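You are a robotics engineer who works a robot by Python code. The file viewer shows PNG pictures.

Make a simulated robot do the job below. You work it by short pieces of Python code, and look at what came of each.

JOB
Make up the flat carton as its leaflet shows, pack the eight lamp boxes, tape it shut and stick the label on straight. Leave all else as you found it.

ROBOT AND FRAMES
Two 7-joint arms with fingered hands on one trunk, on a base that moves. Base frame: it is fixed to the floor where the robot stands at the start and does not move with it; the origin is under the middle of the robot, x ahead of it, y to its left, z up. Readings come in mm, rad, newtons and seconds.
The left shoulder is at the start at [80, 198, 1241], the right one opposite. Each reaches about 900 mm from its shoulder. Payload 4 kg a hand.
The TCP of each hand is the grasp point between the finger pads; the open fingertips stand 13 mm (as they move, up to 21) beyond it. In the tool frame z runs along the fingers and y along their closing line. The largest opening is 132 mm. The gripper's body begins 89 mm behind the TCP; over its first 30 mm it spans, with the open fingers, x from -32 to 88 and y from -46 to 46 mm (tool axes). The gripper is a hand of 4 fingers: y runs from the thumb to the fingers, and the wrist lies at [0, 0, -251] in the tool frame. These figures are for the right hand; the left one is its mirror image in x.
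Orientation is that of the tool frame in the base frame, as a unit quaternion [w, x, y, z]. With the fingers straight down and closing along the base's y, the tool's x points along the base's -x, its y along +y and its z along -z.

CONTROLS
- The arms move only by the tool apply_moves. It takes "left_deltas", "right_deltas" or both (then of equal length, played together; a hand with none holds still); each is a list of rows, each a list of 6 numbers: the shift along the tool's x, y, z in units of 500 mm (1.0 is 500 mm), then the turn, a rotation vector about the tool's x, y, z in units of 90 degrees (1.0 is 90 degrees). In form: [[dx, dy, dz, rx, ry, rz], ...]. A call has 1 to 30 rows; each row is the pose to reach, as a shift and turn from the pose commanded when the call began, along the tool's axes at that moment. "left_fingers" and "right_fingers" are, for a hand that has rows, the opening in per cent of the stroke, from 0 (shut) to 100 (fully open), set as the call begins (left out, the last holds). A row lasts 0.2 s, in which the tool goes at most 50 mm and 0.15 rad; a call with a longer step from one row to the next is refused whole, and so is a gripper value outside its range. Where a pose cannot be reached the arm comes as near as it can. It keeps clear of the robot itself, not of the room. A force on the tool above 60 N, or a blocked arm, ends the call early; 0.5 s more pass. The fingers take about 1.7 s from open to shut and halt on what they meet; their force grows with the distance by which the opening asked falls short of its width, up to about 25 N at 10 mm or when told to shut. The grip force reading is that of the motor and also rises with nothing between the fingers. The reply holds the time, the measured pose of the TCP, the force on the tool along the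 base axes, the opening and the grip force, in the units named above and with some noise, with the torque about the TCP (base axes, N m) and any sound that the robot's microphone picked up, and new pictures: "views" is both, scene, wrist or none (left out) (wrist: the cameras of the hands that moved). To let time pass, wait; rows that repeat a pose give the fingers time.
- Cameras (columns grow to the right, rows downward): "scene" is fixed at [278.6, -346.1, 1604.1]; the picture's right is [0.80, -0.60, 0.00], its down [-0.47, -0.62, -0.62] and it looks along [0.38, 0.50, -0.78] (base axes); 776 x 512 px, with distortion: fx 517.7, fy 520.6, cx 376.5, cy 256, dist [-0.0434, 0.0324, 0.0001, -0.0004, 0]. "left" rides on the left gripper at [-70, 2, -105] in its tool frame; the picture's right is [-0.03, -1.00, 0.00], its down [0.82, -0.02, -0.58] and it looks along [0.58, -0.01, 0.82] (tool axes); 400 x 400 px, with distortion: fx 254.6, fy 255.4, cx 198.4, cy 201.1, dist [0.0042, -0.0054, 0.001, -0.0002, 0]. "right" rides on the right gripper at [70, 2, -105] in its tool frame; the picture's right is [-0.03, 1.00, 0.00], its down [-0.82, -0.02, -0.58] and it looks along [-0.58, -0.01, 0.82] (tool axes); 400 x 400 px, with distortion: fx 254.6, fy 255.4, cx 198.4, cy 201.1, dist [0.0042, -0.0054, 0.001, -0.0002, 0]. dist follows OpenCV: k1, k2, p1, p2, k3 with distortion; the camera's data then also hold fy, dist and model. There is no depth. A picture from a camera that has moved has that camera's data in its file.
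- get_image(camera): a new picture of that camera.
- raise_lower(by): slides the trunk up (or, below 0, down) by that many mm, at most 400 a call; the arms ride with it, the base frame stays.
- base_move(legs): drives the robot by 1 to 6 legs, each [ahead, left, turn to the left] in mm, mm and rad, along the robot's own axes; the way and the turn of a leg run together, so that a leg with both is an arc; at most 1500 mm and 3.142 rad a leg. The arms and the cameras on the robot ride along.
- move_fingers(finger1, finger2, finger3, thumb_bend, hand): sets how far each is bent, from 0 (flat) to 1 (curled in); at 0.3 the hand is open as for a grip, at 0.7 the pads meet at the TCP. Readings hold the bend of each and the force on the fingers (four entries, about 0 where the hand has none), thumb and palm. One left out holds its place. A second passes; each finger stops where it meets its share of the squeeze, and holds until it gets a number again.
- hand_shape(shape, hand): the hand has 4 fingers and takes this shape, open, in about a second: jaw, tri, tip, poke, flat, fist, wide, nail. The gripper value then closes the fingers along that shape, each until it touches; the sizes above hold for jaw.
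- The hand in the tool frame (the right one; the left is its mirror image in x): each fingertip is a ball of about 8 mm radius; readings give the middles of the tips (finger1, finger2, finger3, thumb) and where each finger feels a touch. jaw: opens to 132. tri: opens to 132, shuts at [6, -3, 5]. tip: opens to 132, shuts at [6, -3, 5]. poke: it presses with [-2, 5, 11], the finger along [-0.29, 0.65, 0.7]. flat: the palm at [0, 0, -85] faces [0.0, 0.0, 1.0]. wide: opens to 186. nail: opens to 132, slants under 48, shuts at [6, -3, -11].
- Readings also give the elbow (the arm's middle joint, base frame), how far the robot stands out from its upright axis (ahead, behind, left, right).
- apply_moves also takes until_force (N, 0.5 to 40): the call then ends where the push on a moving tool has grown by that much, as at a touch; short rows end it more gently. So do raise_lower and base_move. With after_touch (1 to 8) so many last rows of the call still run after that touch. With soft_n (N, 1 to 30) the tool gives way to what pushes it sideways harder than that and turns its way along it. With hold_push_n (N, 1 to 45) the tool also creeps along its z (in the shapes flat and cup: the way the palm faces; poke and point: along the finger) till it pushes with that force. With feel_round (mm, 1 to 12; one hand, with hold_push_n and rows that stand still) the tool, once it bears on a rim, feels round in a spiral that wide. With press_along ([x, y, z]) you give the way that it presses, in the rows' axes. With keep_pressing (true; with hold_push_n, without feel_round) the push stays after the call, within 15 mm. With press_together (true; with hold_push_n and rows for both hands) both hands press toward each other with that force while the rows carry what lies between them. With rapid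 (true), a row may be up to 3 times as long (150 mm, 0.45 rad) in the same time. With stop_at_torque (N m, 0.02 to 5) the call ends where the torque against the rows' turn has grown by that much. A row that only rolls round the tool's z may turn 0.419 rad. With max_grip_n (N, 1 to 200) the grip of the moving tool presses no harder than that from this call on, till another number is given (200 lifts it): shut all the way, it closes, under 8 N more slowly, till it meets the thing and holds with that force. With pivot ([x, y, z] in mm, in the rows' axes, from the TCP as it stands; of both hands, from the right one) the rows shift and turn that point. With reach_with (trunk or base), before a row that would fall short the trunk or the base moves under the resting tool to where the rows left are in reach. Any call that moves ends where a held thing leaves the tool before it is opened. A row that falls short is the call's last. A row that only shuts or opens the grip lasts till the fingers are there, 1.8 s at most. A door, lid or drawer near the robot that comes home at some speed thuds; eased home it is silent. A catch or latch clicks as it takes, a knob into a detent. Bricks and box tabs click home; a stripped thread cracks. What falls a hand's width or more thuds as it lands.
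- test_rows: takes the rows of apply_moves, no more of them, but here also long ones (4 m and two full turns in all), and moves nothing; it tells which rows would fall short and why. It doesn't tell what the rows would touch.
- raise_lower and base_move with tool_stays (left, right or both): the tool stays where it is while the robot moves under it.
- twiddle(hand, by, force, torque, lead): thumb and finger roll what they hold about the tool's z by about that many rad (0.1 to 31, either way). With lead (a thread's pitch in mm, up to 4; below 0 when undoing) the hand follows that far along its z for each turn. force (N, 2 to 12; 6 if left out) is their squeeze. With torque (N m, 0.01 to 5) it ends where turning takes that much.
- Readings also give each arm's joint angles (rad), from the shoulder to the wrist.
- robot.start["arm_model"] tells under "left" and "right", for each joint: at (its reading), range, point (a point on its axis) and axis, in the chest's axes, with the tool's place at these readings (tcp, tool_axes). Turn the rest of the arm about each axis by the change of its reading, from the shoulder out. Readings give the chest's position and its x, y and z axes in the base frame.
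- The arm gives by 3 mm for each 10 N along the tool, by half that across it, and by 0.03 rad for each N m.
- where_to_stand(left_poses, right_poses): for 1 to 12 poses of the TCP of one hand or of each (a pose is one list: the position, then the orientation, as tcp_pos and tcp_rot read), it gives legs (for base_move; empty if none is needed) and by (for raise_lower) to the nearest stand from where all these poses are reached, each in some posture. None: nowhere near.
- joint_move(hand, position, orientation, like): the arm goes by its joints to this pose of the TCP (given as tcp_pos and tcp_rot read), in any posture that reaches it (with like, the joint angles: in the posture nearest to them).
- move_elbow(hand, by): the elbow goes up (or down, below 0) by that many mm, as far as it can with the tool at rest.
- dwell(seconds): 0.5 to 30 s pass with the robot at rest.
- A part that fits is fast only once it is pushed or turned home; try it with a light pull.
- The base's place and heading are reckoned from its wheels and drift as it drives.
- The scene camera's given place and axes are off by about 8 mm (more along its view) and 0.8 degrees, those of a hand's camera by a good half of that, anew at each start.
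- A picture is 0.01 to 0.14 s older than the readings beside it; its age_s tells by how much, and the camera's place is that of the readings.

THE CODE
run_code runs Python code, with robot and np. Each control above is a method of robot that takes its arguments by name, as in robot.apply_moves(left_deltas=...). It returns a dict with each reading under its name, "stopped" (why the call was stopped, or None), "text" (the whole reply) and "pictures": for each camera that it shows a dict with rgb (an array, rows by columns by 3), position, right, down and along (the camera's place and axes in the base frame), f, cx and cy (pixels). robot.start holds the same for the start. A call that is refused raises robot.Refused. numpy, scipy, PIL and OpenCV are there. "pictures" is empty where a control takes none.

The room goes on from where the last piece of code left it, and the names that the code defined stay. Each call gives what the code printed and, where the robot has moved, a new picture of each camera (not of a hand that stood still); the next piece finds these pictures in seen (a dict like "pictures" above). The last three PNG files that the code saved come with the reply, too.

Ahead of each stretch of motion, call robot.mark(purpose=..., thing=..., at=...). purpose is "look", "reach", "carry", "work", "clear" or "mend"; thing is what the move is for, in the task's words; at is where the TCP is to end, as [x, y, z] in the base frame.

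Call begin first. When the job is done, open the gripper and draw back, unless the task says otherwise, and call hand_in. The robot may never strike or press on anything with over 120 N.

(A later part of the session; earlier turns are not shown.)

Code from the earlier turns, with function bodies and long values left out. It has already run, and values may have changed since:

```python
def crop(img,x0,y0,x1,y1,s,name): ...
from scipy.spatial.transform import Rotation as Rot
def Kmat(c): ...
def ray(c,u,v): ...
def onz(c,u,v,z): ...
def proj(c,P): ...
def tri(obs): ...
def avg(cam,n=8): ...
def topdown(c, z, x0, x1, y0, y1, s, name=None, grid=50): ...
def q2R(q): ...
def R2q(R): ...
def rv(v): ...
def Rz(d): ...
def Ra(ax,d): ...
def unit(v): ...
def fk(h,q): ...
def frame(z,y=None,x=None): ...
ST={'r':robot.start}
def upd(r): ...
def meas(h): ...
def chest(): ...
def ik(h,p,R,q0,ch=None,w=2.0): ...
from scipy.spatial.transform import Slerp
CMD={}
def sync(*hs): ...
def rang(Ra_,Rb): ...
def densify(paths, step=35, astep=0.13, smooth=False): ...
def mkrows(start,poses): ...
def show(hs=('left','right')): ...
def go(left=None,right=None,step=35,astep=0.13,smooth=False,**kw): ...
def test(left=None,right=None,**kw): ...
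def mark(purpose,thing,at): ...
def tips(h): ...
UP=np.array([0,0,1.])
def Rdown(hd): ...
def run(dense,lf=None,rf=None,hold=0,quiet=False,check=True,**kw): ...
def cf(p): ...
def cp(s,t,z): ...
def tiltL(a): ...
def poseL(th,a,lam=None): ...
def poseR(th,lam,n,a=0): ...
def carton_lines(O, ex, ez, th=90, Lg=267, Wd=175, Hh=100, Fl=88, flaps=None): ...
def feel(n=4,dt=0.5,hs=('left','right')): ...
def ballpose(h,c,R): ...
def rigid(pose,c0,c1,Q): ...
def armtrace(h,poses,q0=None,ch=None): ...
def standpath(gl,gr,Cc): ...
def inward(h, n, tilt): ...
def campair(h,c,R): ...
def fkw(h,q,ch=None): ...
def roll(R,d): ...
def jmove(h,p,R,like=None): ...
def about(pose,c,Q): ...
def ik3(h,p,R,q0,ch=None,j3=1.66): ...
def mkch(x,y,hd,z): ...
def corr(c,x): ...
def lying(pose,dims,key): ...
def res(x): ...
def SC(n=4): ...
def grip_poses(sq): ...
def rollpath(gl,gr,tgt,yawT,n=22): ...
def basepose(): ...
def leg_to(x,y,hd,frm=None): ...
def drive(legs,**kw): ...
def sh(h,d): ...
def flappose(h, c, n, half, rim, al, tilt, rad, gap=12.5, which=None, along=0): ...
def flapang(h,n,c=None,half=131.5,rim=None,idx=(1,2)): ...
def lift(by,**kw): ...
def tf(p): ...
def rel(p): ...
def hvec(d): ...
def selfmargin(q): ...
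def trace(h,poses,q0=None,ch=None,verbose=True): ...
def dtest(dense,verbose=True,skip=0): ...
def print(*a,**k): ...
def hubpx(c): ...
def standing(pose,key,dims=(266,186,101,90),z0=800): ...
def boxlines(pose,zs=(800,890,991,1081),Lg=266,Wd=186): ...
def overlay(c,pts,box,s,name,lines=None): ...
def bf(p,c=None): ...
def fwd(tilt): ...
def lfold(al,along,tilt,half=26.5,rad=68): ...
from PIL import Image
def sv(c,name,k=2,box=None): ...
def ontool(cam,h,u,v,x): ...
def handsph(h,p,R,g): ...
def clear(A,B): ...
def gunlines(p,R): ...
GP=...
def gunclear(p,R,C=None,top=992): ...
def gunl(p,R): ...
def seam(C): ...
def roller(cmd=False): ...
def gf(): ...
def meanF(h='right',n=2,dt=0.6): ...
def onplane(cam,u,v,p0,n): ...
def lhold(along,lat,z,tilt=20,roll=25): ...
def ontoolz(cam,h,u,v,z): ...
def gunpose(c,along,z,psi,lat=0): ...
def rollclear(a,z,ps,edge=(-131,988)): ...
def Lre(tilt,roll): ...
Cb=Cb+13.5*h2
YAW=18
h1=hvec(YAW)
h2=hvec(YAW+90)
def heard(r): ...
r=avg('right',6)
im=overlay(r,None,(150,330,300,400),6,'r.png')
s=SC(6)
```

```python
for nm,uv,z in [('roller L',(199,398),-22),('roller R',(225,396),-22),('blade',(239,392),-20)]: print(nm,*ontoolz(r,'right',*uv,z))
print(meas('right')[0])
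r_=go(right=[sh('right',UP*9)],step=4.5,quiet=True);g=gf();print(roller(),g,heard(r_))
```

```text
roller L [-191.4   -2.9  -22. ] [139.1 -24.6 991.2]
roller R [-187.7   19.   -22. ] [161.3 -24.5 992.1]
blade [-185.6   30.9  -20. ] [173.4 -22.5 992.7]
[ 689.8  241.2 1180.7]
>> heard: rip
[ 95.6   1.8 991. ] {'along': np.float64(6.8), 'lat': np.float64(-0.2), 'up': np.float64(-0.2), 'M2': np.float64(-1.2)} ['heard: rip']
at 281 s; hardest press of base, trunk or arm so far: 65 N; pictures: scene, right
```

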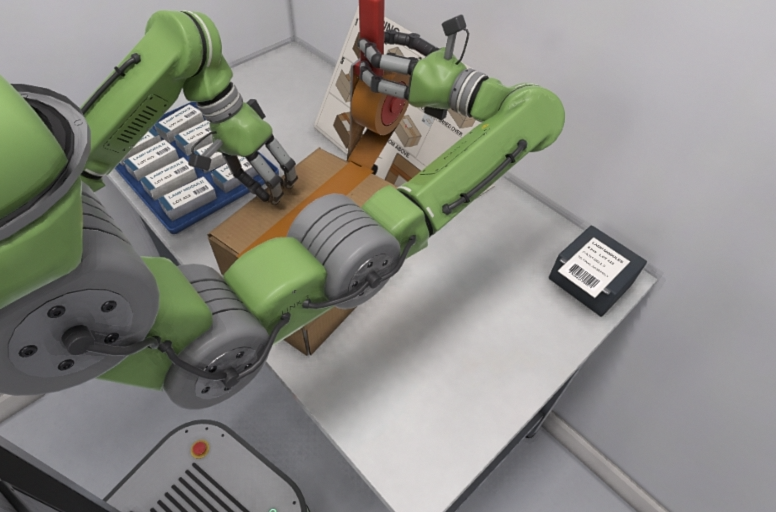

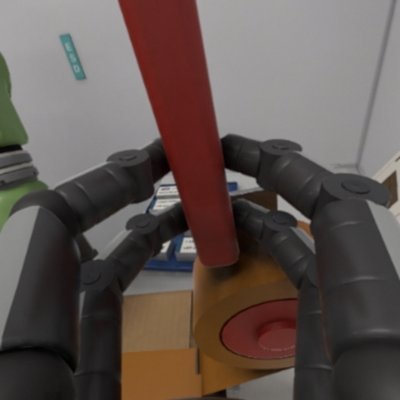

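```python
p,R=CMD['right'];Pn=(p+h1*14+UP*3,Ra(h2,-5)@R)
r_=go(right=[Pn],step=6,astep=0.03,hold=1,quiet=True);g=gf();print(roller(),g,ST['r']['right_finger forces'])
r=avg('right',6)
im=overlay(r,None,(130,300,300,400),5.5,'r.png');Image.fromarray(np.clip((im/255.)**0.6*255,0,255).astype(np.uint8)).save('r.png')
s=SC(6);overlay(s,None,(320,110,420,210),9,'s.png');print()
```

```text
[118.6   2.1 990. ] {'along': np.float64(1.6), 'lat': np.float64(-0.2), 'up': np.float64(-0.7), 'M2': np.float64(-0.38)} [23.0, 25.1, 19.4, 0.1, 26.6, 0.0]
at 283 s; hardest press of base, trunk or arm so far: 65 N; pictures: scene, right, r.png, s.png
```

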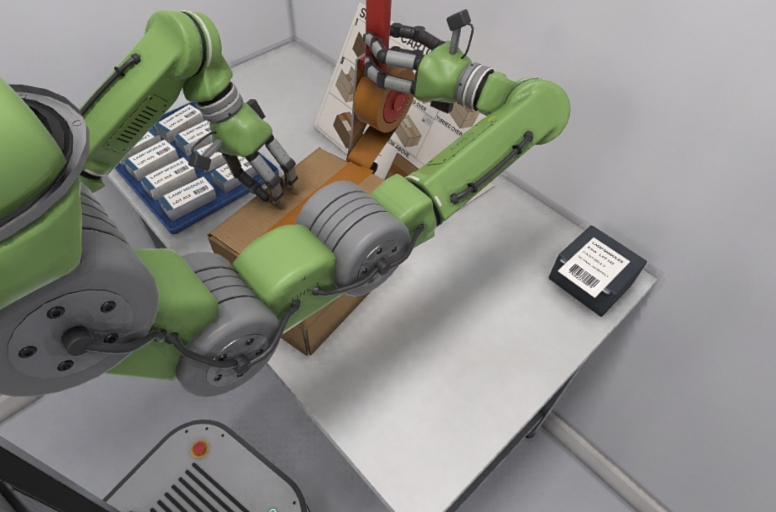

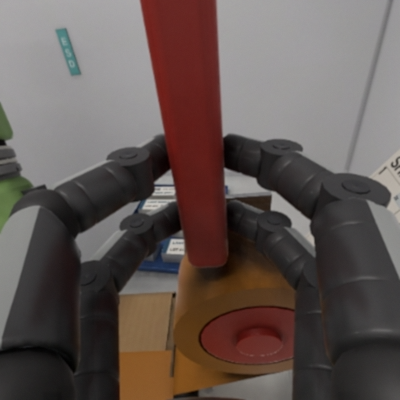

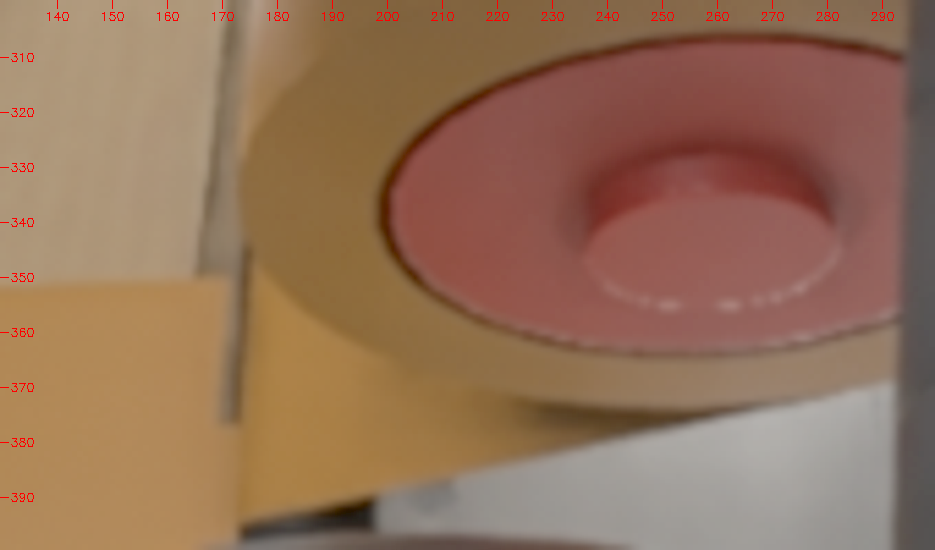

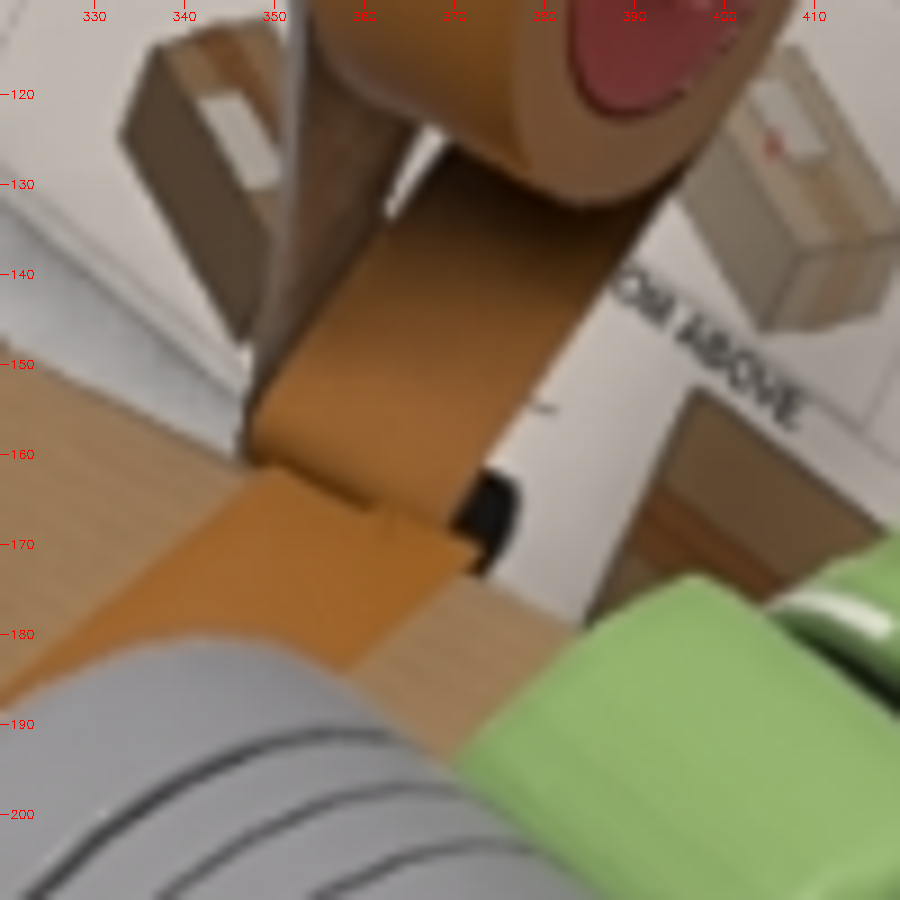

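```python
ROLLER=np.array([-208.5,-27,2.]);GROT=-0.8
print(roller(),roller(True));p,R=CMD['right'];ps0=np.degrees(np.arctan2(R[2,0],-R[:,0]@h1))+GROT;print(ps0)
P=[gunpose(Cb,a,z,ps,0) for a,z,ps in [(138,994,96),(133,998,96),(124,997,97),(110,996,100)]]
mark('work','press the patch onto the top strip',P[-1][0])
r_=go(right=P,step=9,quiet=True);print(roller(),gf(),heard(r_))
P=[gunpose(Cb,a,z,ps,la_) for a,z,ps,la_ in [(88,1004,112,-2),(68,1008,124,-4),(48,1012,135,-6)]]
trace('right',P)
print([clear(handsph('left',*meas('left'),12),np.c_[p+GP@R.T,np.ones(len(GP))*2])[0] for p,R in P])
mark('work','cut the tape',P[-1][0])
for w in P:
    r_=go(right=[w],step=20,astep=0.09,quiet=True);print(roller(),gf(),heard(r_))
    if any('snap' in x for x in heard(r_)): break
s=SC(6);overlay(s,None,(290,100,430,230),7,'s.png');print()
```

```text
[136.8  -0.3 986.2] [136.2   0.  984. ]
93.9
>> heard: rip
[ 116.6    2.4 1004.6] {'along': np.float64(9.3), 'lat': np.float64(0.5), 'up': np.float64(16.1), 'M2': np.float64(-1.05)} ['heard: rip']
right q [  23   65   88    3  237 -223  120] err 0 0.00 m 1.24 elbow [ 490.  -22. 1221.] wrist [ 794.    9. 1186.] wloc [ 641. -327. -138.]
right q [  22   79   67    3  235 -223  132] err 0 0.00 m 1.38 elbow [ 510.  -19. 1223.] wrist [ 809.   12. 1164.] wloc [ 656. -329. -160.]
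right q [  22   90   47    3  233 -223  143] err 0 0.00 m 1.49 elbow [ 523.  -18. 1223.] wrist [ 817.   12. 1138.] wloc [ 663. -331. -186.]
[np.float64(53.6), np.float64(36.3), np.float64(22.2)]
[ 101.5   -0.7 1008.3] {'along': np.float64(11.2), 'lat': np.float64(1.2), 'up': np.float64(12.6), 'M2': np.float64(-1.62)} []
>> heard: rip
[  78.6   -3.1 1003.8] {'along': np.float64(10.4), 'lat': np.float64(0.7), 'up': np.float64(-0.9), 'M2': np.float64(-1.95)} ['heard: rip']
>> heard: rip
[  61.3   -7.4 1004.1] {'along': np.float64(14.0), 'lat': np.float64(-0.6), 'up': np.float64(2.1), 'M2': np.float64(-2.58)} ['heard: rip']
at 287 s; hardest press of base, trunk or arm so far: 65 N; pictures: scene, right, s.png
```

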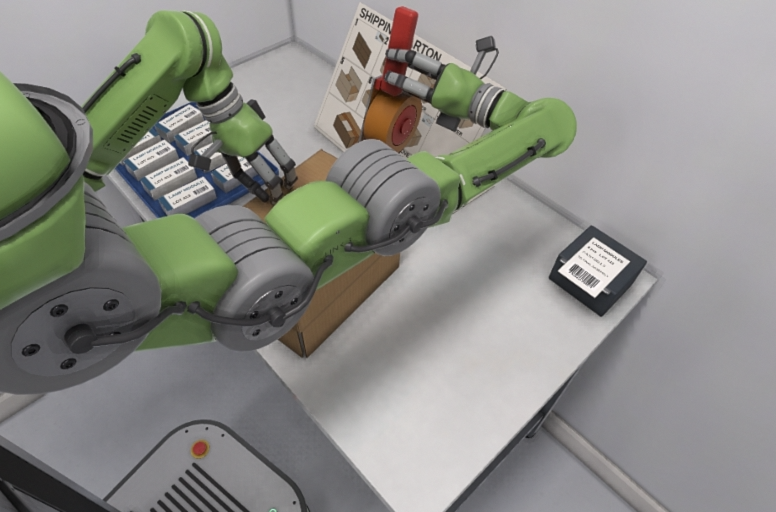

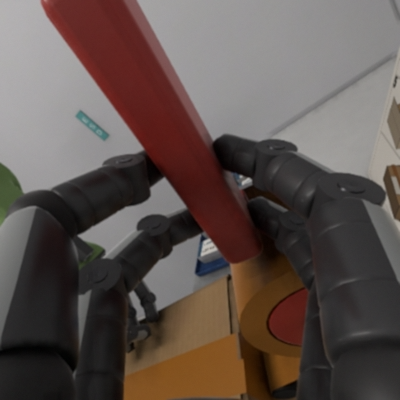

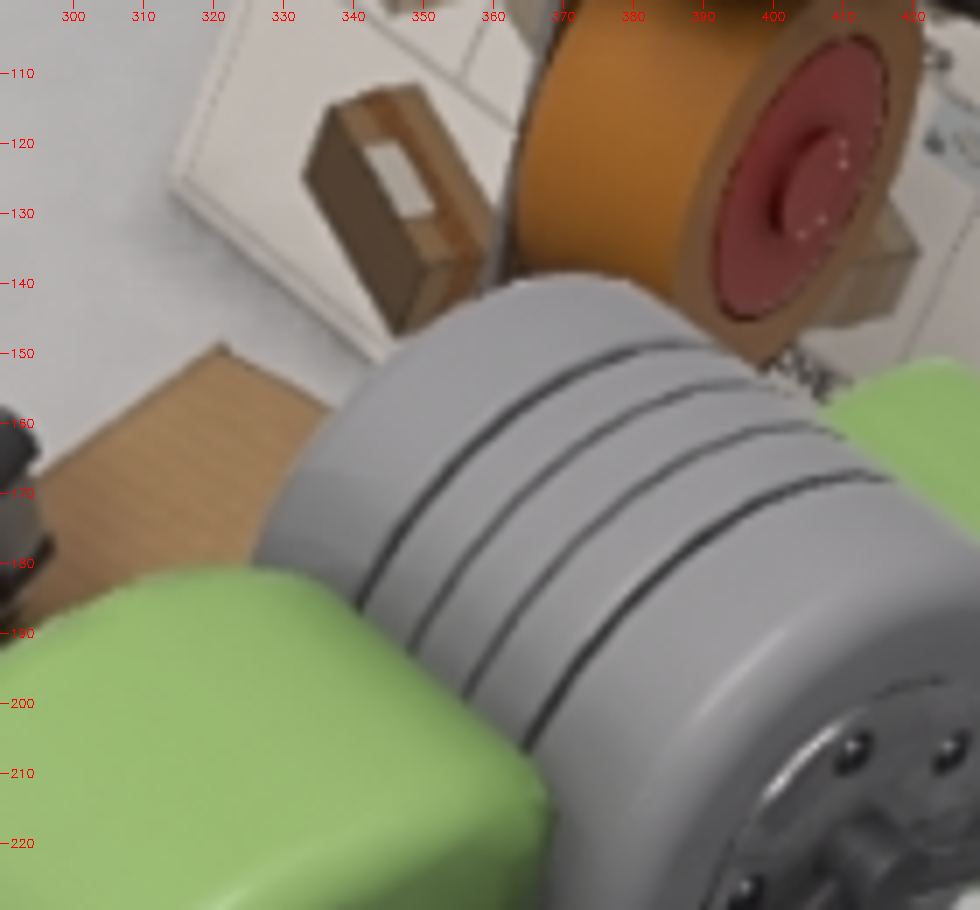

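```python
mark('mend','unload the tape gun',CMD['right'][0])
for k in range(6):
    p,R=CMD['right'];Pn=(p,Ra(h2,-(9 if k<2 else 4))@R)
    r_=go(right=[Pn],astep=0.07,quiet=True);g=gf();print(roller(),g,ST['r']['right_finger forces'],heard(r_))
    if g['M2']>-0.35: break
show()
r=avg('right',6)
im=overlay(r,None,(130,260,320,400),5,'r.png');Image.fromarray(np.clip((im/255.)**0.6*255,0,255).astype(np.uint8)).save('r.png');print()
```

```text
[ 75.   -7.7 986.2] {'along': np.float64(6.7), 'lat': np.float64(-1.1), 'up': np.float64(-0.5), 'M2': np.float64(-1.28)} [24.4, 32.0, 13.2, 0.1, 35.7, 0.0] []
[ 95.6  -7.2 967.5] {'along': np.float64(2.3), 'lat': np.float64(-0.6), 'up': np.float64(0.4), 'M2': np.float64(-0.48)} [24.1, 24.5, 16.3, 0.0, 29.1, 0.1] []
[106.3  -6.7 961.3] {'along': np.float64(1.5), 'lat': np.float64(-0.3), 'up': np.float64(-1.3), 'M2': np.float64(-0.24)} [23.8, 23.3, 18.4, 0.1, 26.7, 0.0] []
left p [ 504.1  248.7 1012.9] err [-0.4 -0.9  8.7] z [ 24. -25. -94.] x [92. 36. 14.] F [-5.8, -2.6, 20.1] M [-0.05, 0.53, 0.05] open 7.6 ff [0.0, 0.0, 0.0, 0.0, 21.5, 0.1] q [-0.36, -0.57, 1.55, 1.14, 1.13, -2.35, -0.21]
right p [ 738.   250.9 1141.4] err [-1.4 -0.6  3.4] z [-31.  95.   0.] x [38. 13. 92.] F [1.5, 0.2, -5.6] M [0.0, -0.25, 0.0] open 18.9 ff [23.8, 23.3, 18.4, 0.1, 26.7, 0.0] q [0.22, 0.85, 0.38, 0.3, 2.36, -2.24, 1.17]
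t 290.5 stopped None
at 290 s; hardest press of base, trunk or arm so far: 65 N; pictures: scene, right, r.png
```

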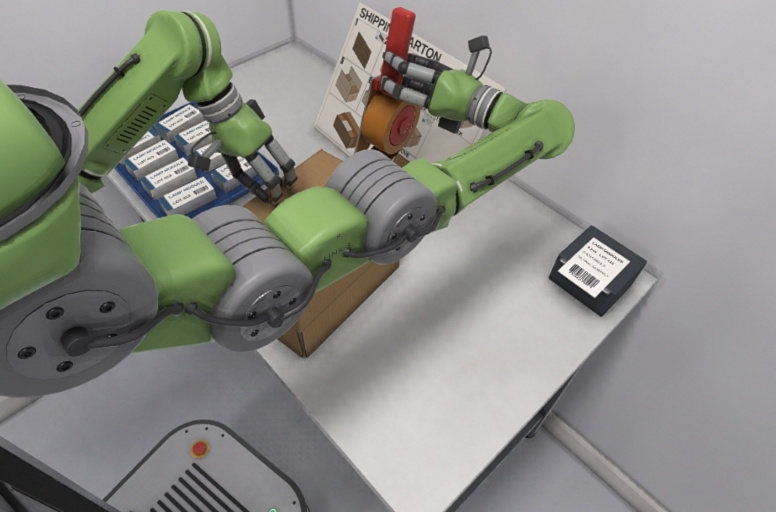

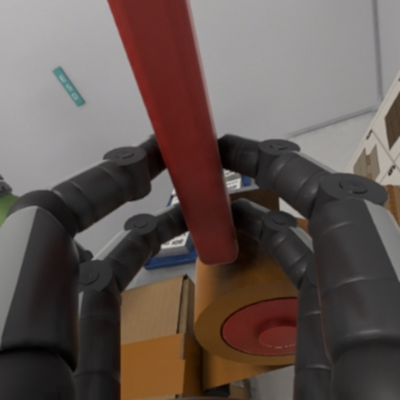

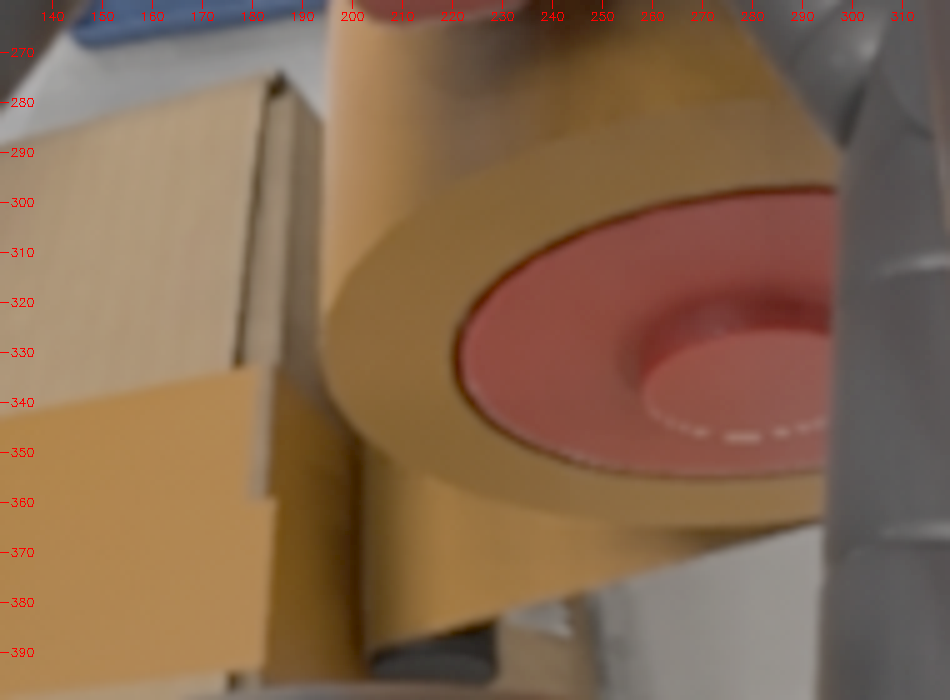

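```python
for nm,uv,z in [('roller L',(204,392),-20),('roller R',(229,391),-20)]: print(nm,*ontoolz(r,'right',*uv,z))
ROLLER=np.array([-208.5,4,6.]);GROT=-9.2
p,R=CMD['right'];print(roller(),np.degrees(np.arctan2(R[2,0],-R[:,0]@h1))+GROT)
P=[gunpose(Cb,155,945,99,-3),gunpose(Cb,162,1000,93,-15),gunpose(Cb,158,1045,88,-55)]
d=densify({'right':P},25,0.1,True)
mark('work','cut the tape',P[-1][0])
r_=run(d,quiet=True);print(roller(),gf(),heard(r_))
```

```text
roller L [-188.1    0.6  -20. ] [139.9 -28.5 968.9]
roller R [-186.4   21.8  -20. ] [160.  -28.4 961.9]
[134.7  -2.5 948.8] 104.60000000000002
>> heard: snap
[ 155.8  -54.5 1048.2] {'along': np.float64(0.1), 'lat': np.float64(-0.0), 'up': np.float64(0.1), 'M2': np.float64(0.08)} ['heard: snap']
at 293 s; hardest press of base, trunk or arm so far: 65 N; pictures: scene, right
```

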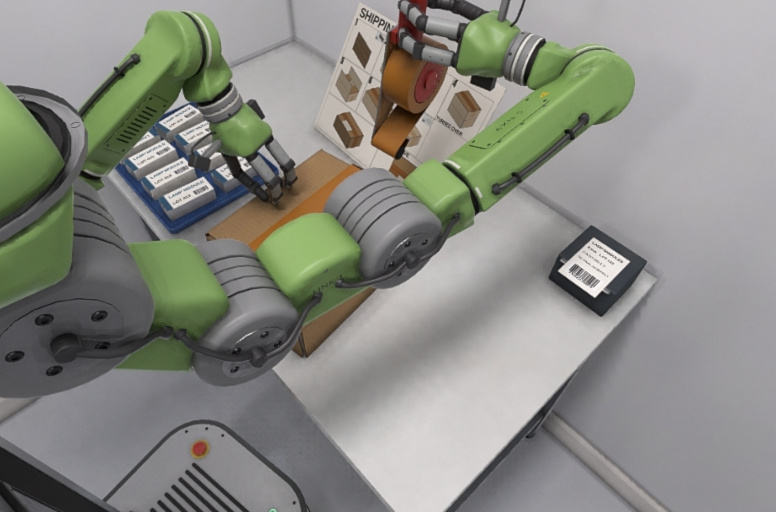

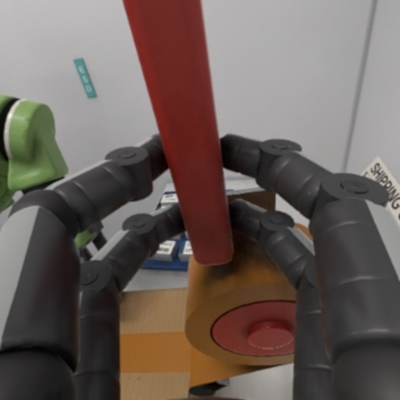

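```python
def flippose(h,C,z,theta,tau0=15,gap=0,yaw=None,half=93):
    a1=h1 if yaw is None else hvec(yaw);a2=np.cross(UP,a1)
    t=np.radians(theta);cam=-a1*np.cos(t)+UP*np.sin(t);n=a2 if h=='right' else -a2
    R=frame(n,x=cam if h=='right' else -cam)
    tau=np.radians(tau0)*np.cos(t);y=R[:,1]
    y0up=np.sign((frame(n,x=(-a1 if h=='right' else a1))[:,1])[2])
    z_=n*np.cos(tau)-y*y0up*np.sin(tau);R=frame(z_,x=R[:,0])
    depth=5*np.cos(tau)+9*abs(np.sin(tau))+9.5
    return (np.array([C[0],C[1],z])-n*(half+depth+gap),R)
seqF=[(0,916),(0,950),(30,1000),(60,1015),(90,1015),(120,1015),(150,1000),(180,940),(180,875)]
print(flippose('left',Cb,916,0)[1][:,2],flippose('right',Cb,916,0)[1][:,2],flippose('left',Cb,916,180)[1][:,2],flippose('right',Cb,916,180)[1][:,2])
x,y,hd=basepose()
for zt in (1325,1225):
    ch=mkch(x,y,np.degrees(hd),zt);print('--',zt)
    trace('right',[flippose('right',Cb,z,t) for t,z in seqF],q0=[0.4,0,1.2,0.5,2.3,-2.3,-0.6],ch=ch)
    trace('left',[flippose('left',Cb,z,t) for t,z in seqF],q0=[0.2,0,1.2,0.5,2.3,-2.3,-0.6],ch=ch)
print(ST['r']['left_joint angles'],ST['r']['right_joint angles'])
```

```text
[ 0.3 -0.9 -0.3] [-0.3  0.9 -0.3] [ 0.3 -0.9 -0.3] [-0.3  0.9 -0.3]
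-- 1325
right q [  54   -6  123    3  211 -253 -109] err 0 0.00 m 0.52 elbow [ 375.  -84. 1125.] wrist [ 640. -143.  981.] wloc [ 447. -420. -344.]
right q [  54  -13  137    3  220 -260  -96] err 0 0.00 m 0.45 elbow [ 365.  -82. 1138.] wrist [ 640. -143. 1015.] wloc [ 447. -420. -310.]
right q [  52  -10  142    3  249 -286  -12] err 6 0.05 m 0.48 elbow [ 372.  -79. 1152.] wrist [ 657. -134. 1051.] wloc [ 466. -417. -274.]
right q [  52  -12  141    3  262 -286   43] err 11 0.09 m 0.46 elbow [ 369.  -80. 1146.] wrist [ 650. -136. 1037.] wloc [ 459. -417. -288.]
right q [  56  -15  139    3  269 -286   96] err 4 0.03 m 0.42 elbow [ 362.  -84. 1139.] wrist [ 636. -148. 1017.] wloc [ 442. -423. -308.]
right q [  59  -28  155    3  248 -266  130] err 0 0.00 m 0.27 elbow [ 340.  -83. 1148.] wrist [ 615. -157. 1031.] wloc [ 418. -425. -294.]
right q [  58  -32  162    3  228 -255  172] err 0 0.00 m 0.24 elbow [ 335.  -80. 1155.] wrist [ 614. -153. 1049.] wloc [ 419. -422. -276.]
right q [  54  -11  133    3  217 -258  214] err 0 0.00 m 0.47 elbow [ 368.  -83. 1134.] wrist [ 640. -143. 1005.] wloc [ 447. -420. -320.]
right q [  54    5  102    3  201 -244  189] err 0 0.00 m 0.63 elbow [ 389.  -88. 1109.] wrist [ 640. -143.  940.] wloc [ 447. -420. -385.]
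left q [  23  -31  145    3  194 -208 -130] err 0 0.00 m 0.28 elbow [ 194.  386. 1129.] wrist [422. 528. 981.] wloc [ 455.  285. -344.]
left q [  23  -38  159    3  197 -211 -122] err 0 0.00 m 0.21 elbow [ 186.  381. 1145.] wrist [ 422.  528. 1015.] wloc [ 455.  285. -310.]
left q [  22  -28  158    3  217 -235  -47] err 0 0.00 m 0.31 elbow [ 202.  389. 1154.] wrist [ 449.  538. 1049.] wloc [ 484.  286. -276.]
left q [  23  -24  151    3  233 -242   10] err 0 0.00 m 0.35 elbow [ 205.  392. 1147.] wrist [ 448.  541. 1031.] wloc [ 484.  290. -294.]
left q [  25  -37  159    3  232 -229   50] err 0 0.00 m 0.22 elbow [ 186.  383. 1144.] wrist [ 420.  534. 1015.] wloc [ 455.  291. -310.]
left q [  26  -59  166   27  220 -212  100] err 0 0.00 m 0.00 elbow [ 154.  364. 1137.] wrist [ 394.  524. 1031.] wloc [ 427.  291. -294.]
left q [  25  -63  166   37  206 -208  155] err 0 0.00 m -0.04 elbow [ 148.  359. 1134.] wrist [ 395.  521. 1049.] wloc [ 427.  287. -276.]
left q [  23  -36  156    3  196 -210  190] err 0 0.00 m 0.23 elbow [ 188.  382. 1140.] wrist [ 422.  528. 1005.] wloc [ 455.  285. -320.]
left q [  23  -20  126    3  191 -204  173] err 0 0.00 m 0.39 elbow [ 205.  393. 1111.] wrist [422. 527. 940.] wloc [ 455.  285. -385.]
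-- 1225
right q [  54  -23  160    3  238 -275  -70] err 0 0.00 m 0.35 elbow [ 351.  -79. 1065.] wrist [ 640. -143.  981.] wloc [ 447. -420. -244.]
right q [  54  -27  166   12  254 -286  -49] err 1 0.00 m 0.31 elbow [ 344.  -78. 1068.] wrist [ 640. -143. 1015.] wloc [ 447. -420. -210.]
right q [  51  -26  166   20  266 -286   17] err 19 0.12 m 0.32 elbow [ 347.  -74. 1070.] wrist [ 648. -130. 1043.] wloc [ 458. -411. -182.]
right q [  52  -27  166   18  279 -286   72] err 18 0.13 m 0.31 elbow [ 344.  -75. 1068.] wrist [ 644. -134. 1029.] wloc [ 453. -412. -196.]
right q [  55  -33  166   20  285 -286  126] err 7 0.05 m 0.25 elbow [ 335.  -77. 1061.] wrist [ 631. -146. 1015.] wloc [ 437. -420. -210.]
right q [  59  -42  166   39  274 -278  176] err 0 0.00 m 0.13 elbow [ 319.  -77. 1051.] wrist [ 615. -157. 1031.] wloc [ 418. -425. -194.]
right q [  58  -44  166   46  263 -278  229] err 0 0.00 m 0.12 elbow [ 317.  -76. 1050.] wrist [ 614. -153. 1049.] wloc [ 419. -422. -176.]
right q [  54  -25  165    8  248 -283  258] err 0 0.00 m 0.33 elbow [ 347.  -78. 1070.] wrist [ 640. -143. 1005.] wloc [ 447. -420. -220.]
right q [  54  -17  147    3  226 -266  228] err 0 0.00 m 0.41 elbow [ 359.  -81. 1048.] wrist [ 640. -143.  940.] wloc [ 447. -420. -285.]
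left q [  23  -51  165   35  208 -223  -92] err 0 0.00 m 0.08 elbow [ 166.  369. 1041.] wrist [422. 528. 981.] wloc [ 455.  285. -244.]
left q [  23  -54  166   49  214 -228  -77] err 0 0.00 m 0.05 elbow [ 162.  366. 1040.] wrist [ 422.  528. 1015.] wloc [ 455.  285. -210.]
left q [  22  -39  166   40  238 -250   -2] err 0 0.00 m 0.20 elbow [ 186.  379. 1054.] wrist [ 449.  538. 1049.] wloc [ 484.  286. -176.]
left q [  23  -38  166   33  249 -249   47] err 0 0.00 m 0.21 elbow [ 187.  381. 1056.] wrist [ 448.  541. 1031.] wloc [ 484.  290. -194.]
left q [  25  -53  166   48  243 -231   88] err 0 0.00 m 0.06 elbow [ 163.  368. 1041.] wrist [ 420.  534. 1015.] wloc [ 455.  291. -210.]
left q [  26  -68  166   72  228 -216  138] err 0 0.00 m -0.10 elbow [ 138.  353. 1031.] wrist [ 394.  524. 1031.] wloc [ 427.  291. -194.]
left q [  25  -69  166   77  217 -218  195] err 0 0.00 m -0.10 elbow [ 138.  353. 1031.] wrist [ 395.  521. 1049.] wloc [ 427.  287. -176.]
left q [  23  -54  166   45  212 -227  233] err 0 0.00 m 0.05 elbow [ 163.  367. 1041.] wrist [ 422.  528. 1005.] wloc [ 455.  285. -220.]
left q [  23  -44  165   12  200 -215  202] err 0 0.00 m 0.15 elbow [ 178.  376. 1048.] wrist [422. 528. 940.] wloc [ 455.  285. -285.]
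[-0.361, -0.565, 1.546, 1.141, 1.134, -2.351, -0.209] [0.325, 0.668, 0.717, 0.494, 2.574, -2.389, 1.36]
at 293 s; hardest press of base, trunk or arm so far: 65 N; pictures: none, as the robot has not moved
```

```python
STG=np.array([740,-122,833.]);SHD=8;Rg=Rdown(SHD+GROT)
p0,R0=CMD['right'];sl=Slerp([0,1],Rot.from_matrix([R0,Rg]))
PR=[(np.array([735,60,1195.]),sl(0.22).as_matrix()),(np.array([735,-85,1030.]),sl(0.72).as_matrix()),(STG+UP*75,Rg),(STG+UP*22,Rg)]
pl,Rl=CMD['left'];Lp=flippose('left',Cb,920,0,gap=28);sl2=Slerp([0,1],Rot.from_matrix([Rl,Lp[1]]))
PL=[(pl+UP*35+h2*25,sl2(0.15).as_matrix()),(Cb+h2*140+UP*1000-h1*8,sl2(0.65).as_matrix()),(Lp[0]+UP*18+h2*4,Lp[1]),Lp]
d=densify({'left':PL,'right':PR},38,0.125,True)
th=np.linspace(0,2*np.pi,16,endpoint=False)
def mkGP():
    g=np.radians(GROT);Q=np.array([[np.cos(g),-np.sin(g),0],[np.sin(g),np.cos(g),0],[0,0,1]])
    P=np.array([[-208.5+12*np.cos(t),-29.7+12*np.sin(t),z] for t in th for z in(-22,32)]+[[-100+55*np.cos(t),29.5+55*np.sin(t),z] for t in th for z in(-24,32)]+[[85,0,0],[-195,-2,-22],[-195,-2,32]])
    return P@Q.T
GP=mkGP();print(GP[:32:2].mean(0))
print([gunclear(*a) for a in d['right'][::2]])
def boxclear(S,C,top=992,yaw=None):
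    a1=h1 if yaw is None else hvec(yaw);a2=np.cross(UP,a1);Q=S[:,:3]-C*[1,1,0];B=np.c_[Q@a1,Q@a2,Q[:,2]]
    return round((np.linalg.norm(np.maximum(np.abs(B-[0,0,(800+top)/2])-[133,93,(top-800)/2],0),axis=1)-S[:,3]).min())
print([boxclear(handsph('left',*a,11),Cb) for a in d['left']])
trace('left',d['left'][::3]);trace('right',d['right'][::3]);print(dtest(d))
```

```text
[-210.6    4.   -22. ]
[(27, 218, 137), (64, 197, 999), (117, 178, 999), (154, 163, 999), (175, 152, 999), (194, 141, 999), (211, 130, 999), (213, 117, 999), (207, 97, 999), (193, 61, 999)]
[3, 13, 21, 25, 24, 24, 25, 26, 28, 28, 27, 28, 28, 27, 27, 28, 29, 30, 29, 26]
left q [ -32  -64  166  106  112 -227  -30] err 0 0.00 m 0.36 elbow [ 156.  325. 1133.] wrist [ 440.  327. 1249.] wloc [408.  89. -75.]
left q [ -19  -64  166  111  133 -236  -29] err 0 0.00 m 0.23 elbow [ 154.  332. 1132.] wrist [ 430.  370. 1262.] wloc [412. 133. -63.]
left q [  -3  -69  166  107  150 -232  -44] err 0 0.00 m -0.09 elbow [ 144.  339. 1130.] wrist [ 419.  423. 1236.] wloc [419. 187. -88.]
left q [  12  -70  166   96  166 -229  -60] err 0 0.00 m -0.11 elbow [ 139.  345. 1129.] wrist [ 409.  473. 1197.] wloc [ 425.  237. -127.]
left q [  22  -67  166   76  179 -227  -76] err 0 0.00 m -0.08 elbow [ 142.  353. 1131.] wrist [ 404.  512. 1149.] wloc [ 433.  276. -175.]
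left q [  28  -54  165   37  190 -222 -100] err 0 0.00 m 0.05 elbow [ 160.  370. 1139.] wrist [ 407.  541. 1077.] wloc [ 445.  303. -248.]
left q [  31  -29  148    3  199 -221 -121] err 0 0.00 m 0.29 elbow [ 191.  395. 1135.] wrist [413. 557. 997.] wloc [ 456.  316. -327.]
right q [  40   62  107    3  248 -242  126] err 0 0.00 m 1.21 elbow [ 480.  -69. 1244.] wrist [ 786.  -90. 1255.] wloc [ 602. -417.  -69.]
right q [  57   48  126    3  229 -245  146] err 0 0.00 m 1.05 elbow [ 450. -107. 1239.] wrist [ 748. -180. 1264.] wloc [ 537. -490.  -59.]
right q [  65   34  143    3  200 -239  156] err 0 0.00 m 0.86 elbow [ 423. -118. 1235.] wrist [ 712. -216. 1272.] wloc [ 491. -512.  -52.]
right q [  67   24  155    3  165 -229  162] err 0 0.00 m 0.74 elbow [ 405. -117. 1232.] wrist [ 692. -220. 1272.] wloc [ 471. -509.  -52.]
right q [  63   17  159    3  127 -214  171] err 0 0.00 m 0.70 elbow [ 398. -106. 1225.] wrist [ 690. -198. 1255.] wloc [ 476. -488.  -69.]
right q [  55   19  148    3   90 -201  187] err 0 0.00 m 0.77 elbow [ 410.  -94. 1212.] wrist [ 710. -163. 1218.] wloc [ 506. -461. -106.]
right q [  46   31  120    3   59 -187  205] err 0 0.00 m 0.89 elbow [ 439.  -80. 1189.] wrist [ 740. -122. 1144.] wloc [ 548. -432. -179.]
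SELF CLEARANCE left -0.11
False
at 293 s; hardest press of base, trunk or arm so far: 65 N; pictures: scene
```

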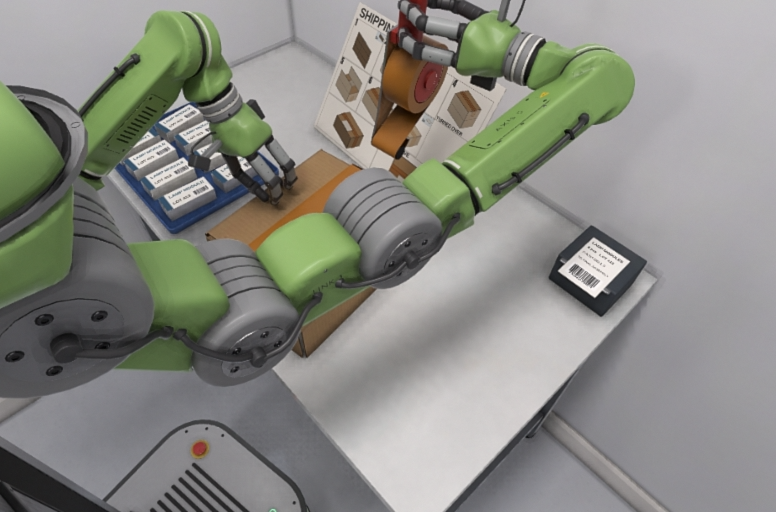

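```python
PL=[(pl+UP*35+h2*22+h1*35,sl2(0.15).as_matrix()),(Cb+h2*138+UP*995+h1*38,sl2(0.65).as_matrix()),(Lp[0]+UP*18+h2*4+h1*12,Lp[1]),Lp]
d=densify({'left':PL,'right':PR},38,0.125,True)
print(trace('left',d['left'],verbose=False)[1:],[boxclear(handsph('left',*a,11),Cb) for a in d['left']])
mark('carry','tape gun to a free spot',STG)
r_=run(d,hold=1);print(gf())
s=SC(4);r=avg('right',4);l=avg('left',4)
overlay(l,None,(0,0,400,400),2,'l.png',boxlines([Cb[0],Cb[1],YAW],zs=(800,890,989)));print()
```

```text
(0.1, 0.0) [3, 14, 21, 25, 24, 23, 23, 24, 26, 25, 24, 24, 24, 24, 25, 27, 28, 29, 29, 26]
left p [490.1 323.8 917.1] err [ 1.4  0.6 -2.9] z [ 30. -92. -26.] x [95. 31.  0.] F [-0.5, -0.4, -0.4] M [-0.01, 0.02, -0.01] open 8.8 ff [0.1, 0.0, 0.0, 0.1, 0.1, 0.1] q [0.3, -0.29, 1.07, 0.63, 2.09, -2.29, -0.98]
right p [ 740.8 -121.9  857.2] err [0.8 0.1 2.2] z [   0.   -0. -100.] x [100.  -2.   0.] F [-0.3, -0.2, -3.8] M [0.12, -0.32, -0.03] open 18.0 ff [24.1, 22.1, 20.4, 0.0, 25.7, 0.0] q [0.47, 0.34, 0.62, 0.77, 0.73, -2.13, 2.18]
t 297.4 stopped None
{'along': np.float64(-0.3), 'lat': np.float64(-0.1), 'up': np.float64(0.5), 'M2': np.float64(-0.34)}
at 297 s; hardest press of base, trunk or arm so far: 65 N; pictures: scene, right, left, l.png
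```

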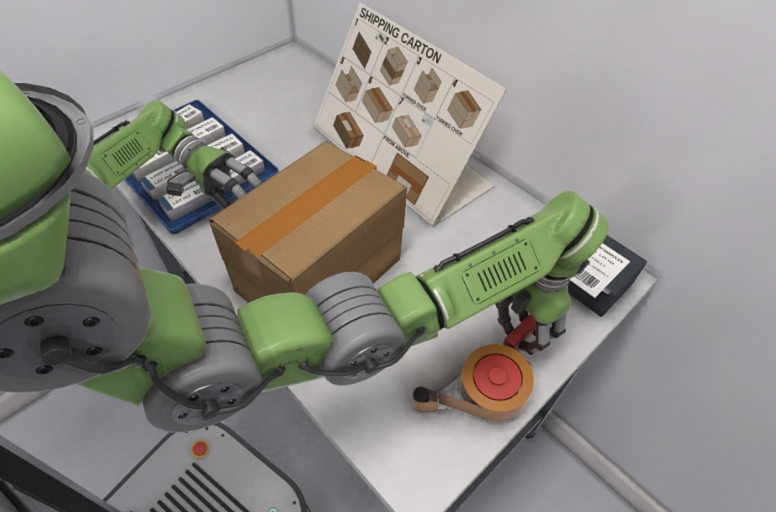

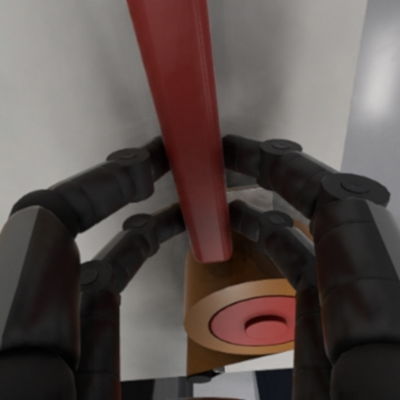

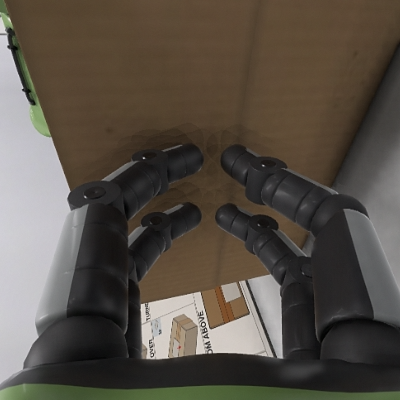

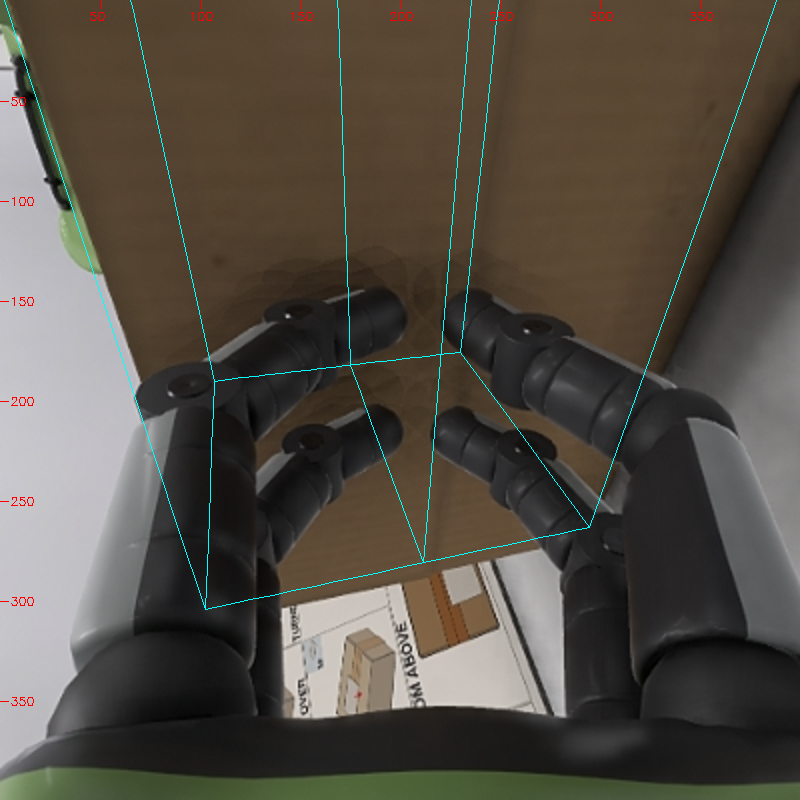

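```python
r_=go(right=[(STG+UP*1,Rg)],step=6,until_force=4.0);print(gf())
```

```text
right p [ 739.1 -121.6  836.6] err [-0.9  0.4  2.6] z [  -1.   -0. -100.] x [100.  -2.  -1.] F [0.8, -0.3, -0.7] M [0.07, 0.2, 0.04] open 18.3 ff [20.9, 25.5, 23.4, 0.1, 23.0, 0.0] q [0.47, 0.38, 0.56, 0.73, 0.69, -2.06, 2.15]
t 298.8 stopped None
{'along': np.float64(0.7), 'lat': np.float64(-0.5), 'up': np.float64(3.6), 'M2': np.float64(0.17)}
at 299 s; hardest press of base, trunk or arm so far: 65 N; pictures: scene, right
```

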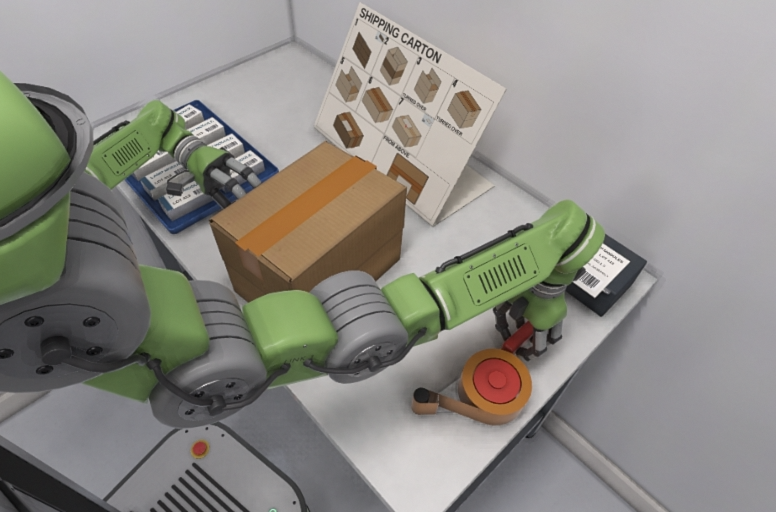

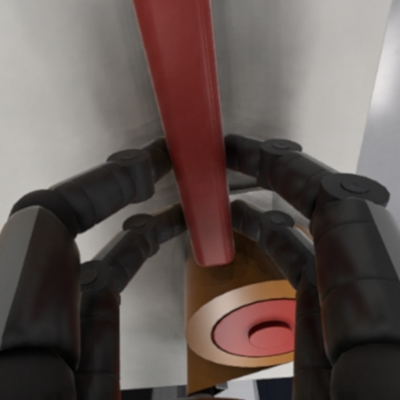

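```python
s=SC(4)
pts=[(210,219),(328.5,141),(406,197),(292,281)]
Q=np.array([onz(s,*uv,989) for uv in pts]);print(Q,Q.mean(0),np.degrees(np.arctan2(*(Q[1]-Q[0]+Q[2]-Q[3])[1::-1])),Cb)
def rpose(tilt,phi):
    t=np.radians(tilt);f=np.radians(phi);z=h2*np.sin(t)-UP*np.cos(t);u=h2*np.cos(t)+UP*np.sin(t)
    return frame(z,x=h1*np.cos(f)+u*np.sin(f))
Rp=flippose('right',Cb,920,0,gap=30)
p0,R0=CMD['right']
PR=[(p0+UP*55,R0),(np.array([700,-70,950.]),rpose(18,40)),(np.array([635,-5,960.]),rpose(48,115)),Rp]
d=densify({'right':PR},38,0.14,True);print(len(d['right']))
print([boxclear(handsph('right',*a,20),Cb) for a in d['right']]);print(min(handsph('right',*a,20)[:,2].min() for a in d['right'][3:]))
trace('right',d['right'][::3]);print(dtest(d))
```

```text
[[399.  262.4 989. ]
 [659.6 310.6 989. ]
 [683.4 112.6 989. ]
 [441.8  78.2 989. ]] [546.  190.9 989. ] 9.34063283011085 [531.2 192.3   0. ]
28
[211, 211, 210, 208, 199, 190, 182, 175, 169, 164, 157, 150, 143, 137, 131, 125, 117, 107, 98, 89, 81, 72, 64, 56, 49, 41, 33, 26]
888.1709643042891
right q [  47   30  118    3   57 -183  203] err 0 0.00 m 0.88 elbow [ 441.  -80. 1183.] wrist [ 740. -122. 1128.] wloc [ 545. -433. -194.]
right q [  50   26  131    3   76 -198  173] err 0 0.00 m 0.84 elbow [ 431.  -86. 1197.] wrist [ 732. -139. 1171.] wloc [ 532. -447. -151.]
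right q [  51   22  139    3   95 -213  143] err 0 0.00 m 0.80 elbow [ 422.  -87. 1202.] wrist [ 724. -144. 1188.] wloc [ 523. -448. -135.]
right q [  53   18  144    3  113 -224  111] err 0 0.00 m 0.76 elbow [ 415.  -88. 1201.] wrist [ 716. -149. 1187.] wloc [ 514. -450. -135.]
right q [  57    7  152    3  131 -227   73] err 0 0.00 m 0.64 elbow [ 397.  -93. 1195.] wrist [ 694. -168. 1175.] wloc [ 487. -462. -148.]
right q [  60    5  150    3  152 -238   41] err 0 0.00 m 0.59 elbow [ 393.  -98. 1188.] wrist [ 687. -182. 1154.] wloc [ 476. -472. -168.]
right q [  61    8  141    3  175 -256   17] err 0 0.00 m 0.63 elbow [ 400. -100. 1179.] wrist [ 692. -183. 1130.] wloc [ 480. -475. -192.]
right q [  63   -3  145    3  188 -253  -25] err 0 0.00 m 0.50 elbow [ 382.  -99. 1166.] wrist [ 667. -189. 1094.] wloc [ 454. -472. -228.]
right q [  64   -6  137    3  203 -256  -65] err 0 0.00 m 0.46 elbow [ 376.  -98. 1147.] wrist [ 652. -186. 1042.] wloc [ 441. -465. -280.]
right q [  61    1  118    3  220 -267 -100] err 0 0.00 m 0.55 elbow [ 387.  -96. 1125.] wrist [ 649. -171.  985.] wloc [ 444. -451. -337.]
True
at 299 s; hardest press of base, trunk or arm so far: 65 N; pictures: scene
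```

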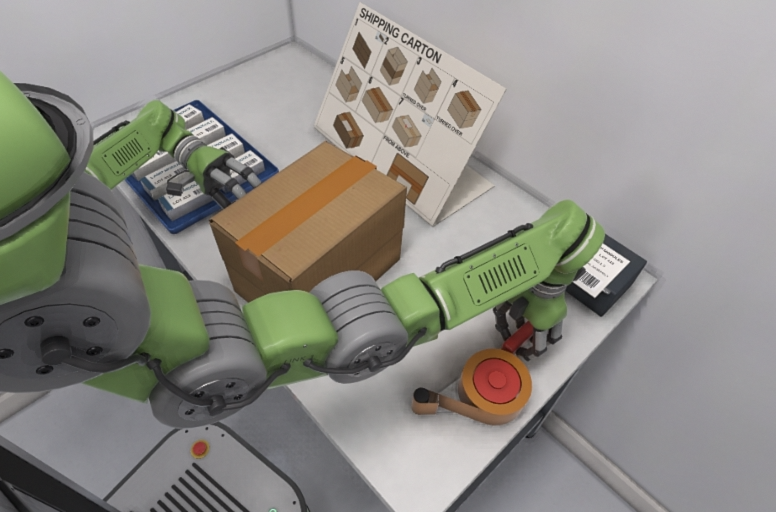

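```python
overlay(s,None,(190,120,430,330),4.4,'s.png',boxlines([546,191,9.5],zs=(800,890,989)));print()
```

```text
at 299 s; hardest press of base, trunk or arm so far: 65 N; pictures: s.png
```

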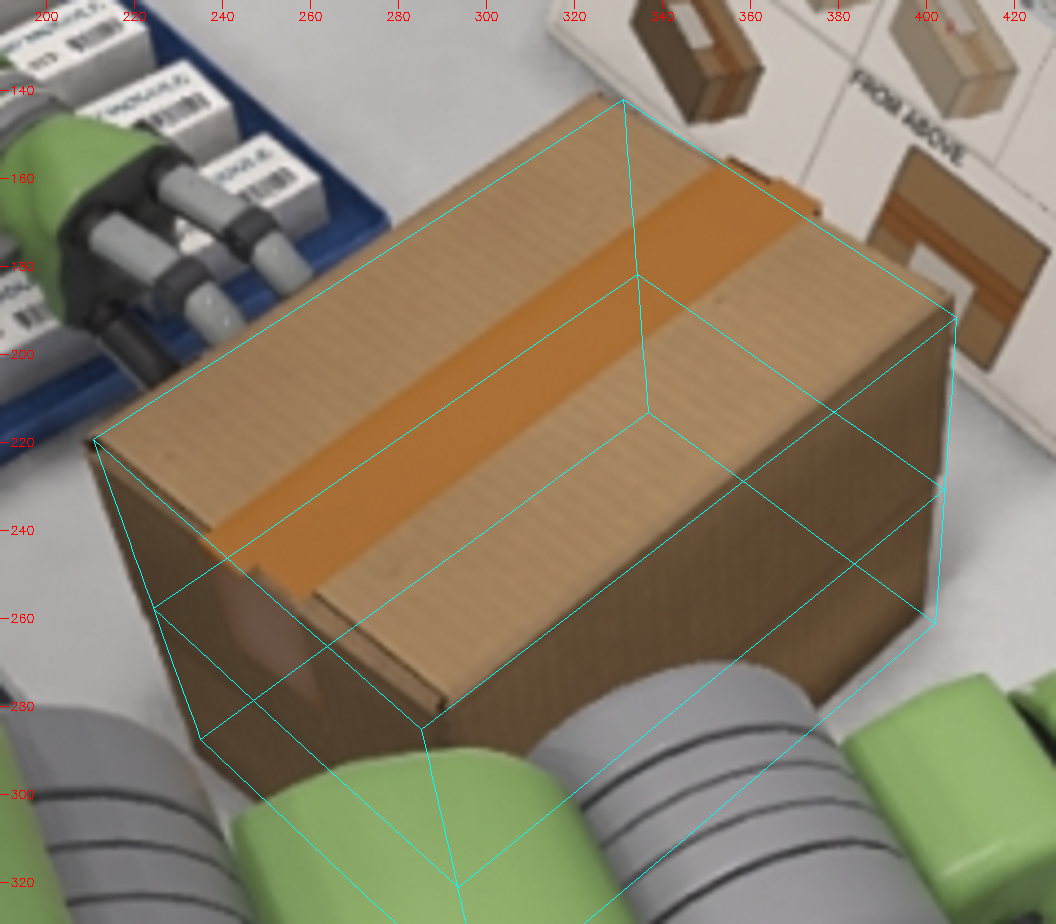

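```python
pts=[(209.5,220),(325.5,140.5),(406,187),(290,283)]
Q=np.array([onz(s,*uv,989) for uv in pts]);print(Q,Q.mean(0),np.degrees(np.arctan2(*(Q[1]-Q[0]+Q[2]-Q[3])[1::-1])),np.degrees(np.arctan2(*(Q[0]-Q[3]+Q[1]-Q[2])[1::-1])))
overlay(s,None,(400,300,600,440),5,'s.png')
r=avg('right',4);l=avg('left',4)
p,R=meas('right');print('roller odo',p+R@np.array([-210.6,4,0]),'roll odo',p+R@np.array([-94,45,0]))
print(onz(s,423,396,853),onz(s,497,381,857))
overlay(l,None,(0,0,400,400),2,'l.png',boxlines([Q.mean(0)[0],Q.mean(0)[1],11.5],zs=(800,890,989)));print()
```

```text
[[397.4 260.9 989. ]
 [655.9 315.1 989. ]
 [698.3 131.1 989. ]
 [437.6  76.8 989. ]] [547.3 196.  989. ] 11.799880693625397 102.6578506476448
roller odo [ 528.5 -121.8  839.1] roll odo [ 644.3 -164.9  837.9]
[ 528.  -132.3  853. ] [ 634.5 -183.9  857. ]
at 299 s; hardest press of base, trunk or arm so far: 65 N; pictures: s.png, l.png
```

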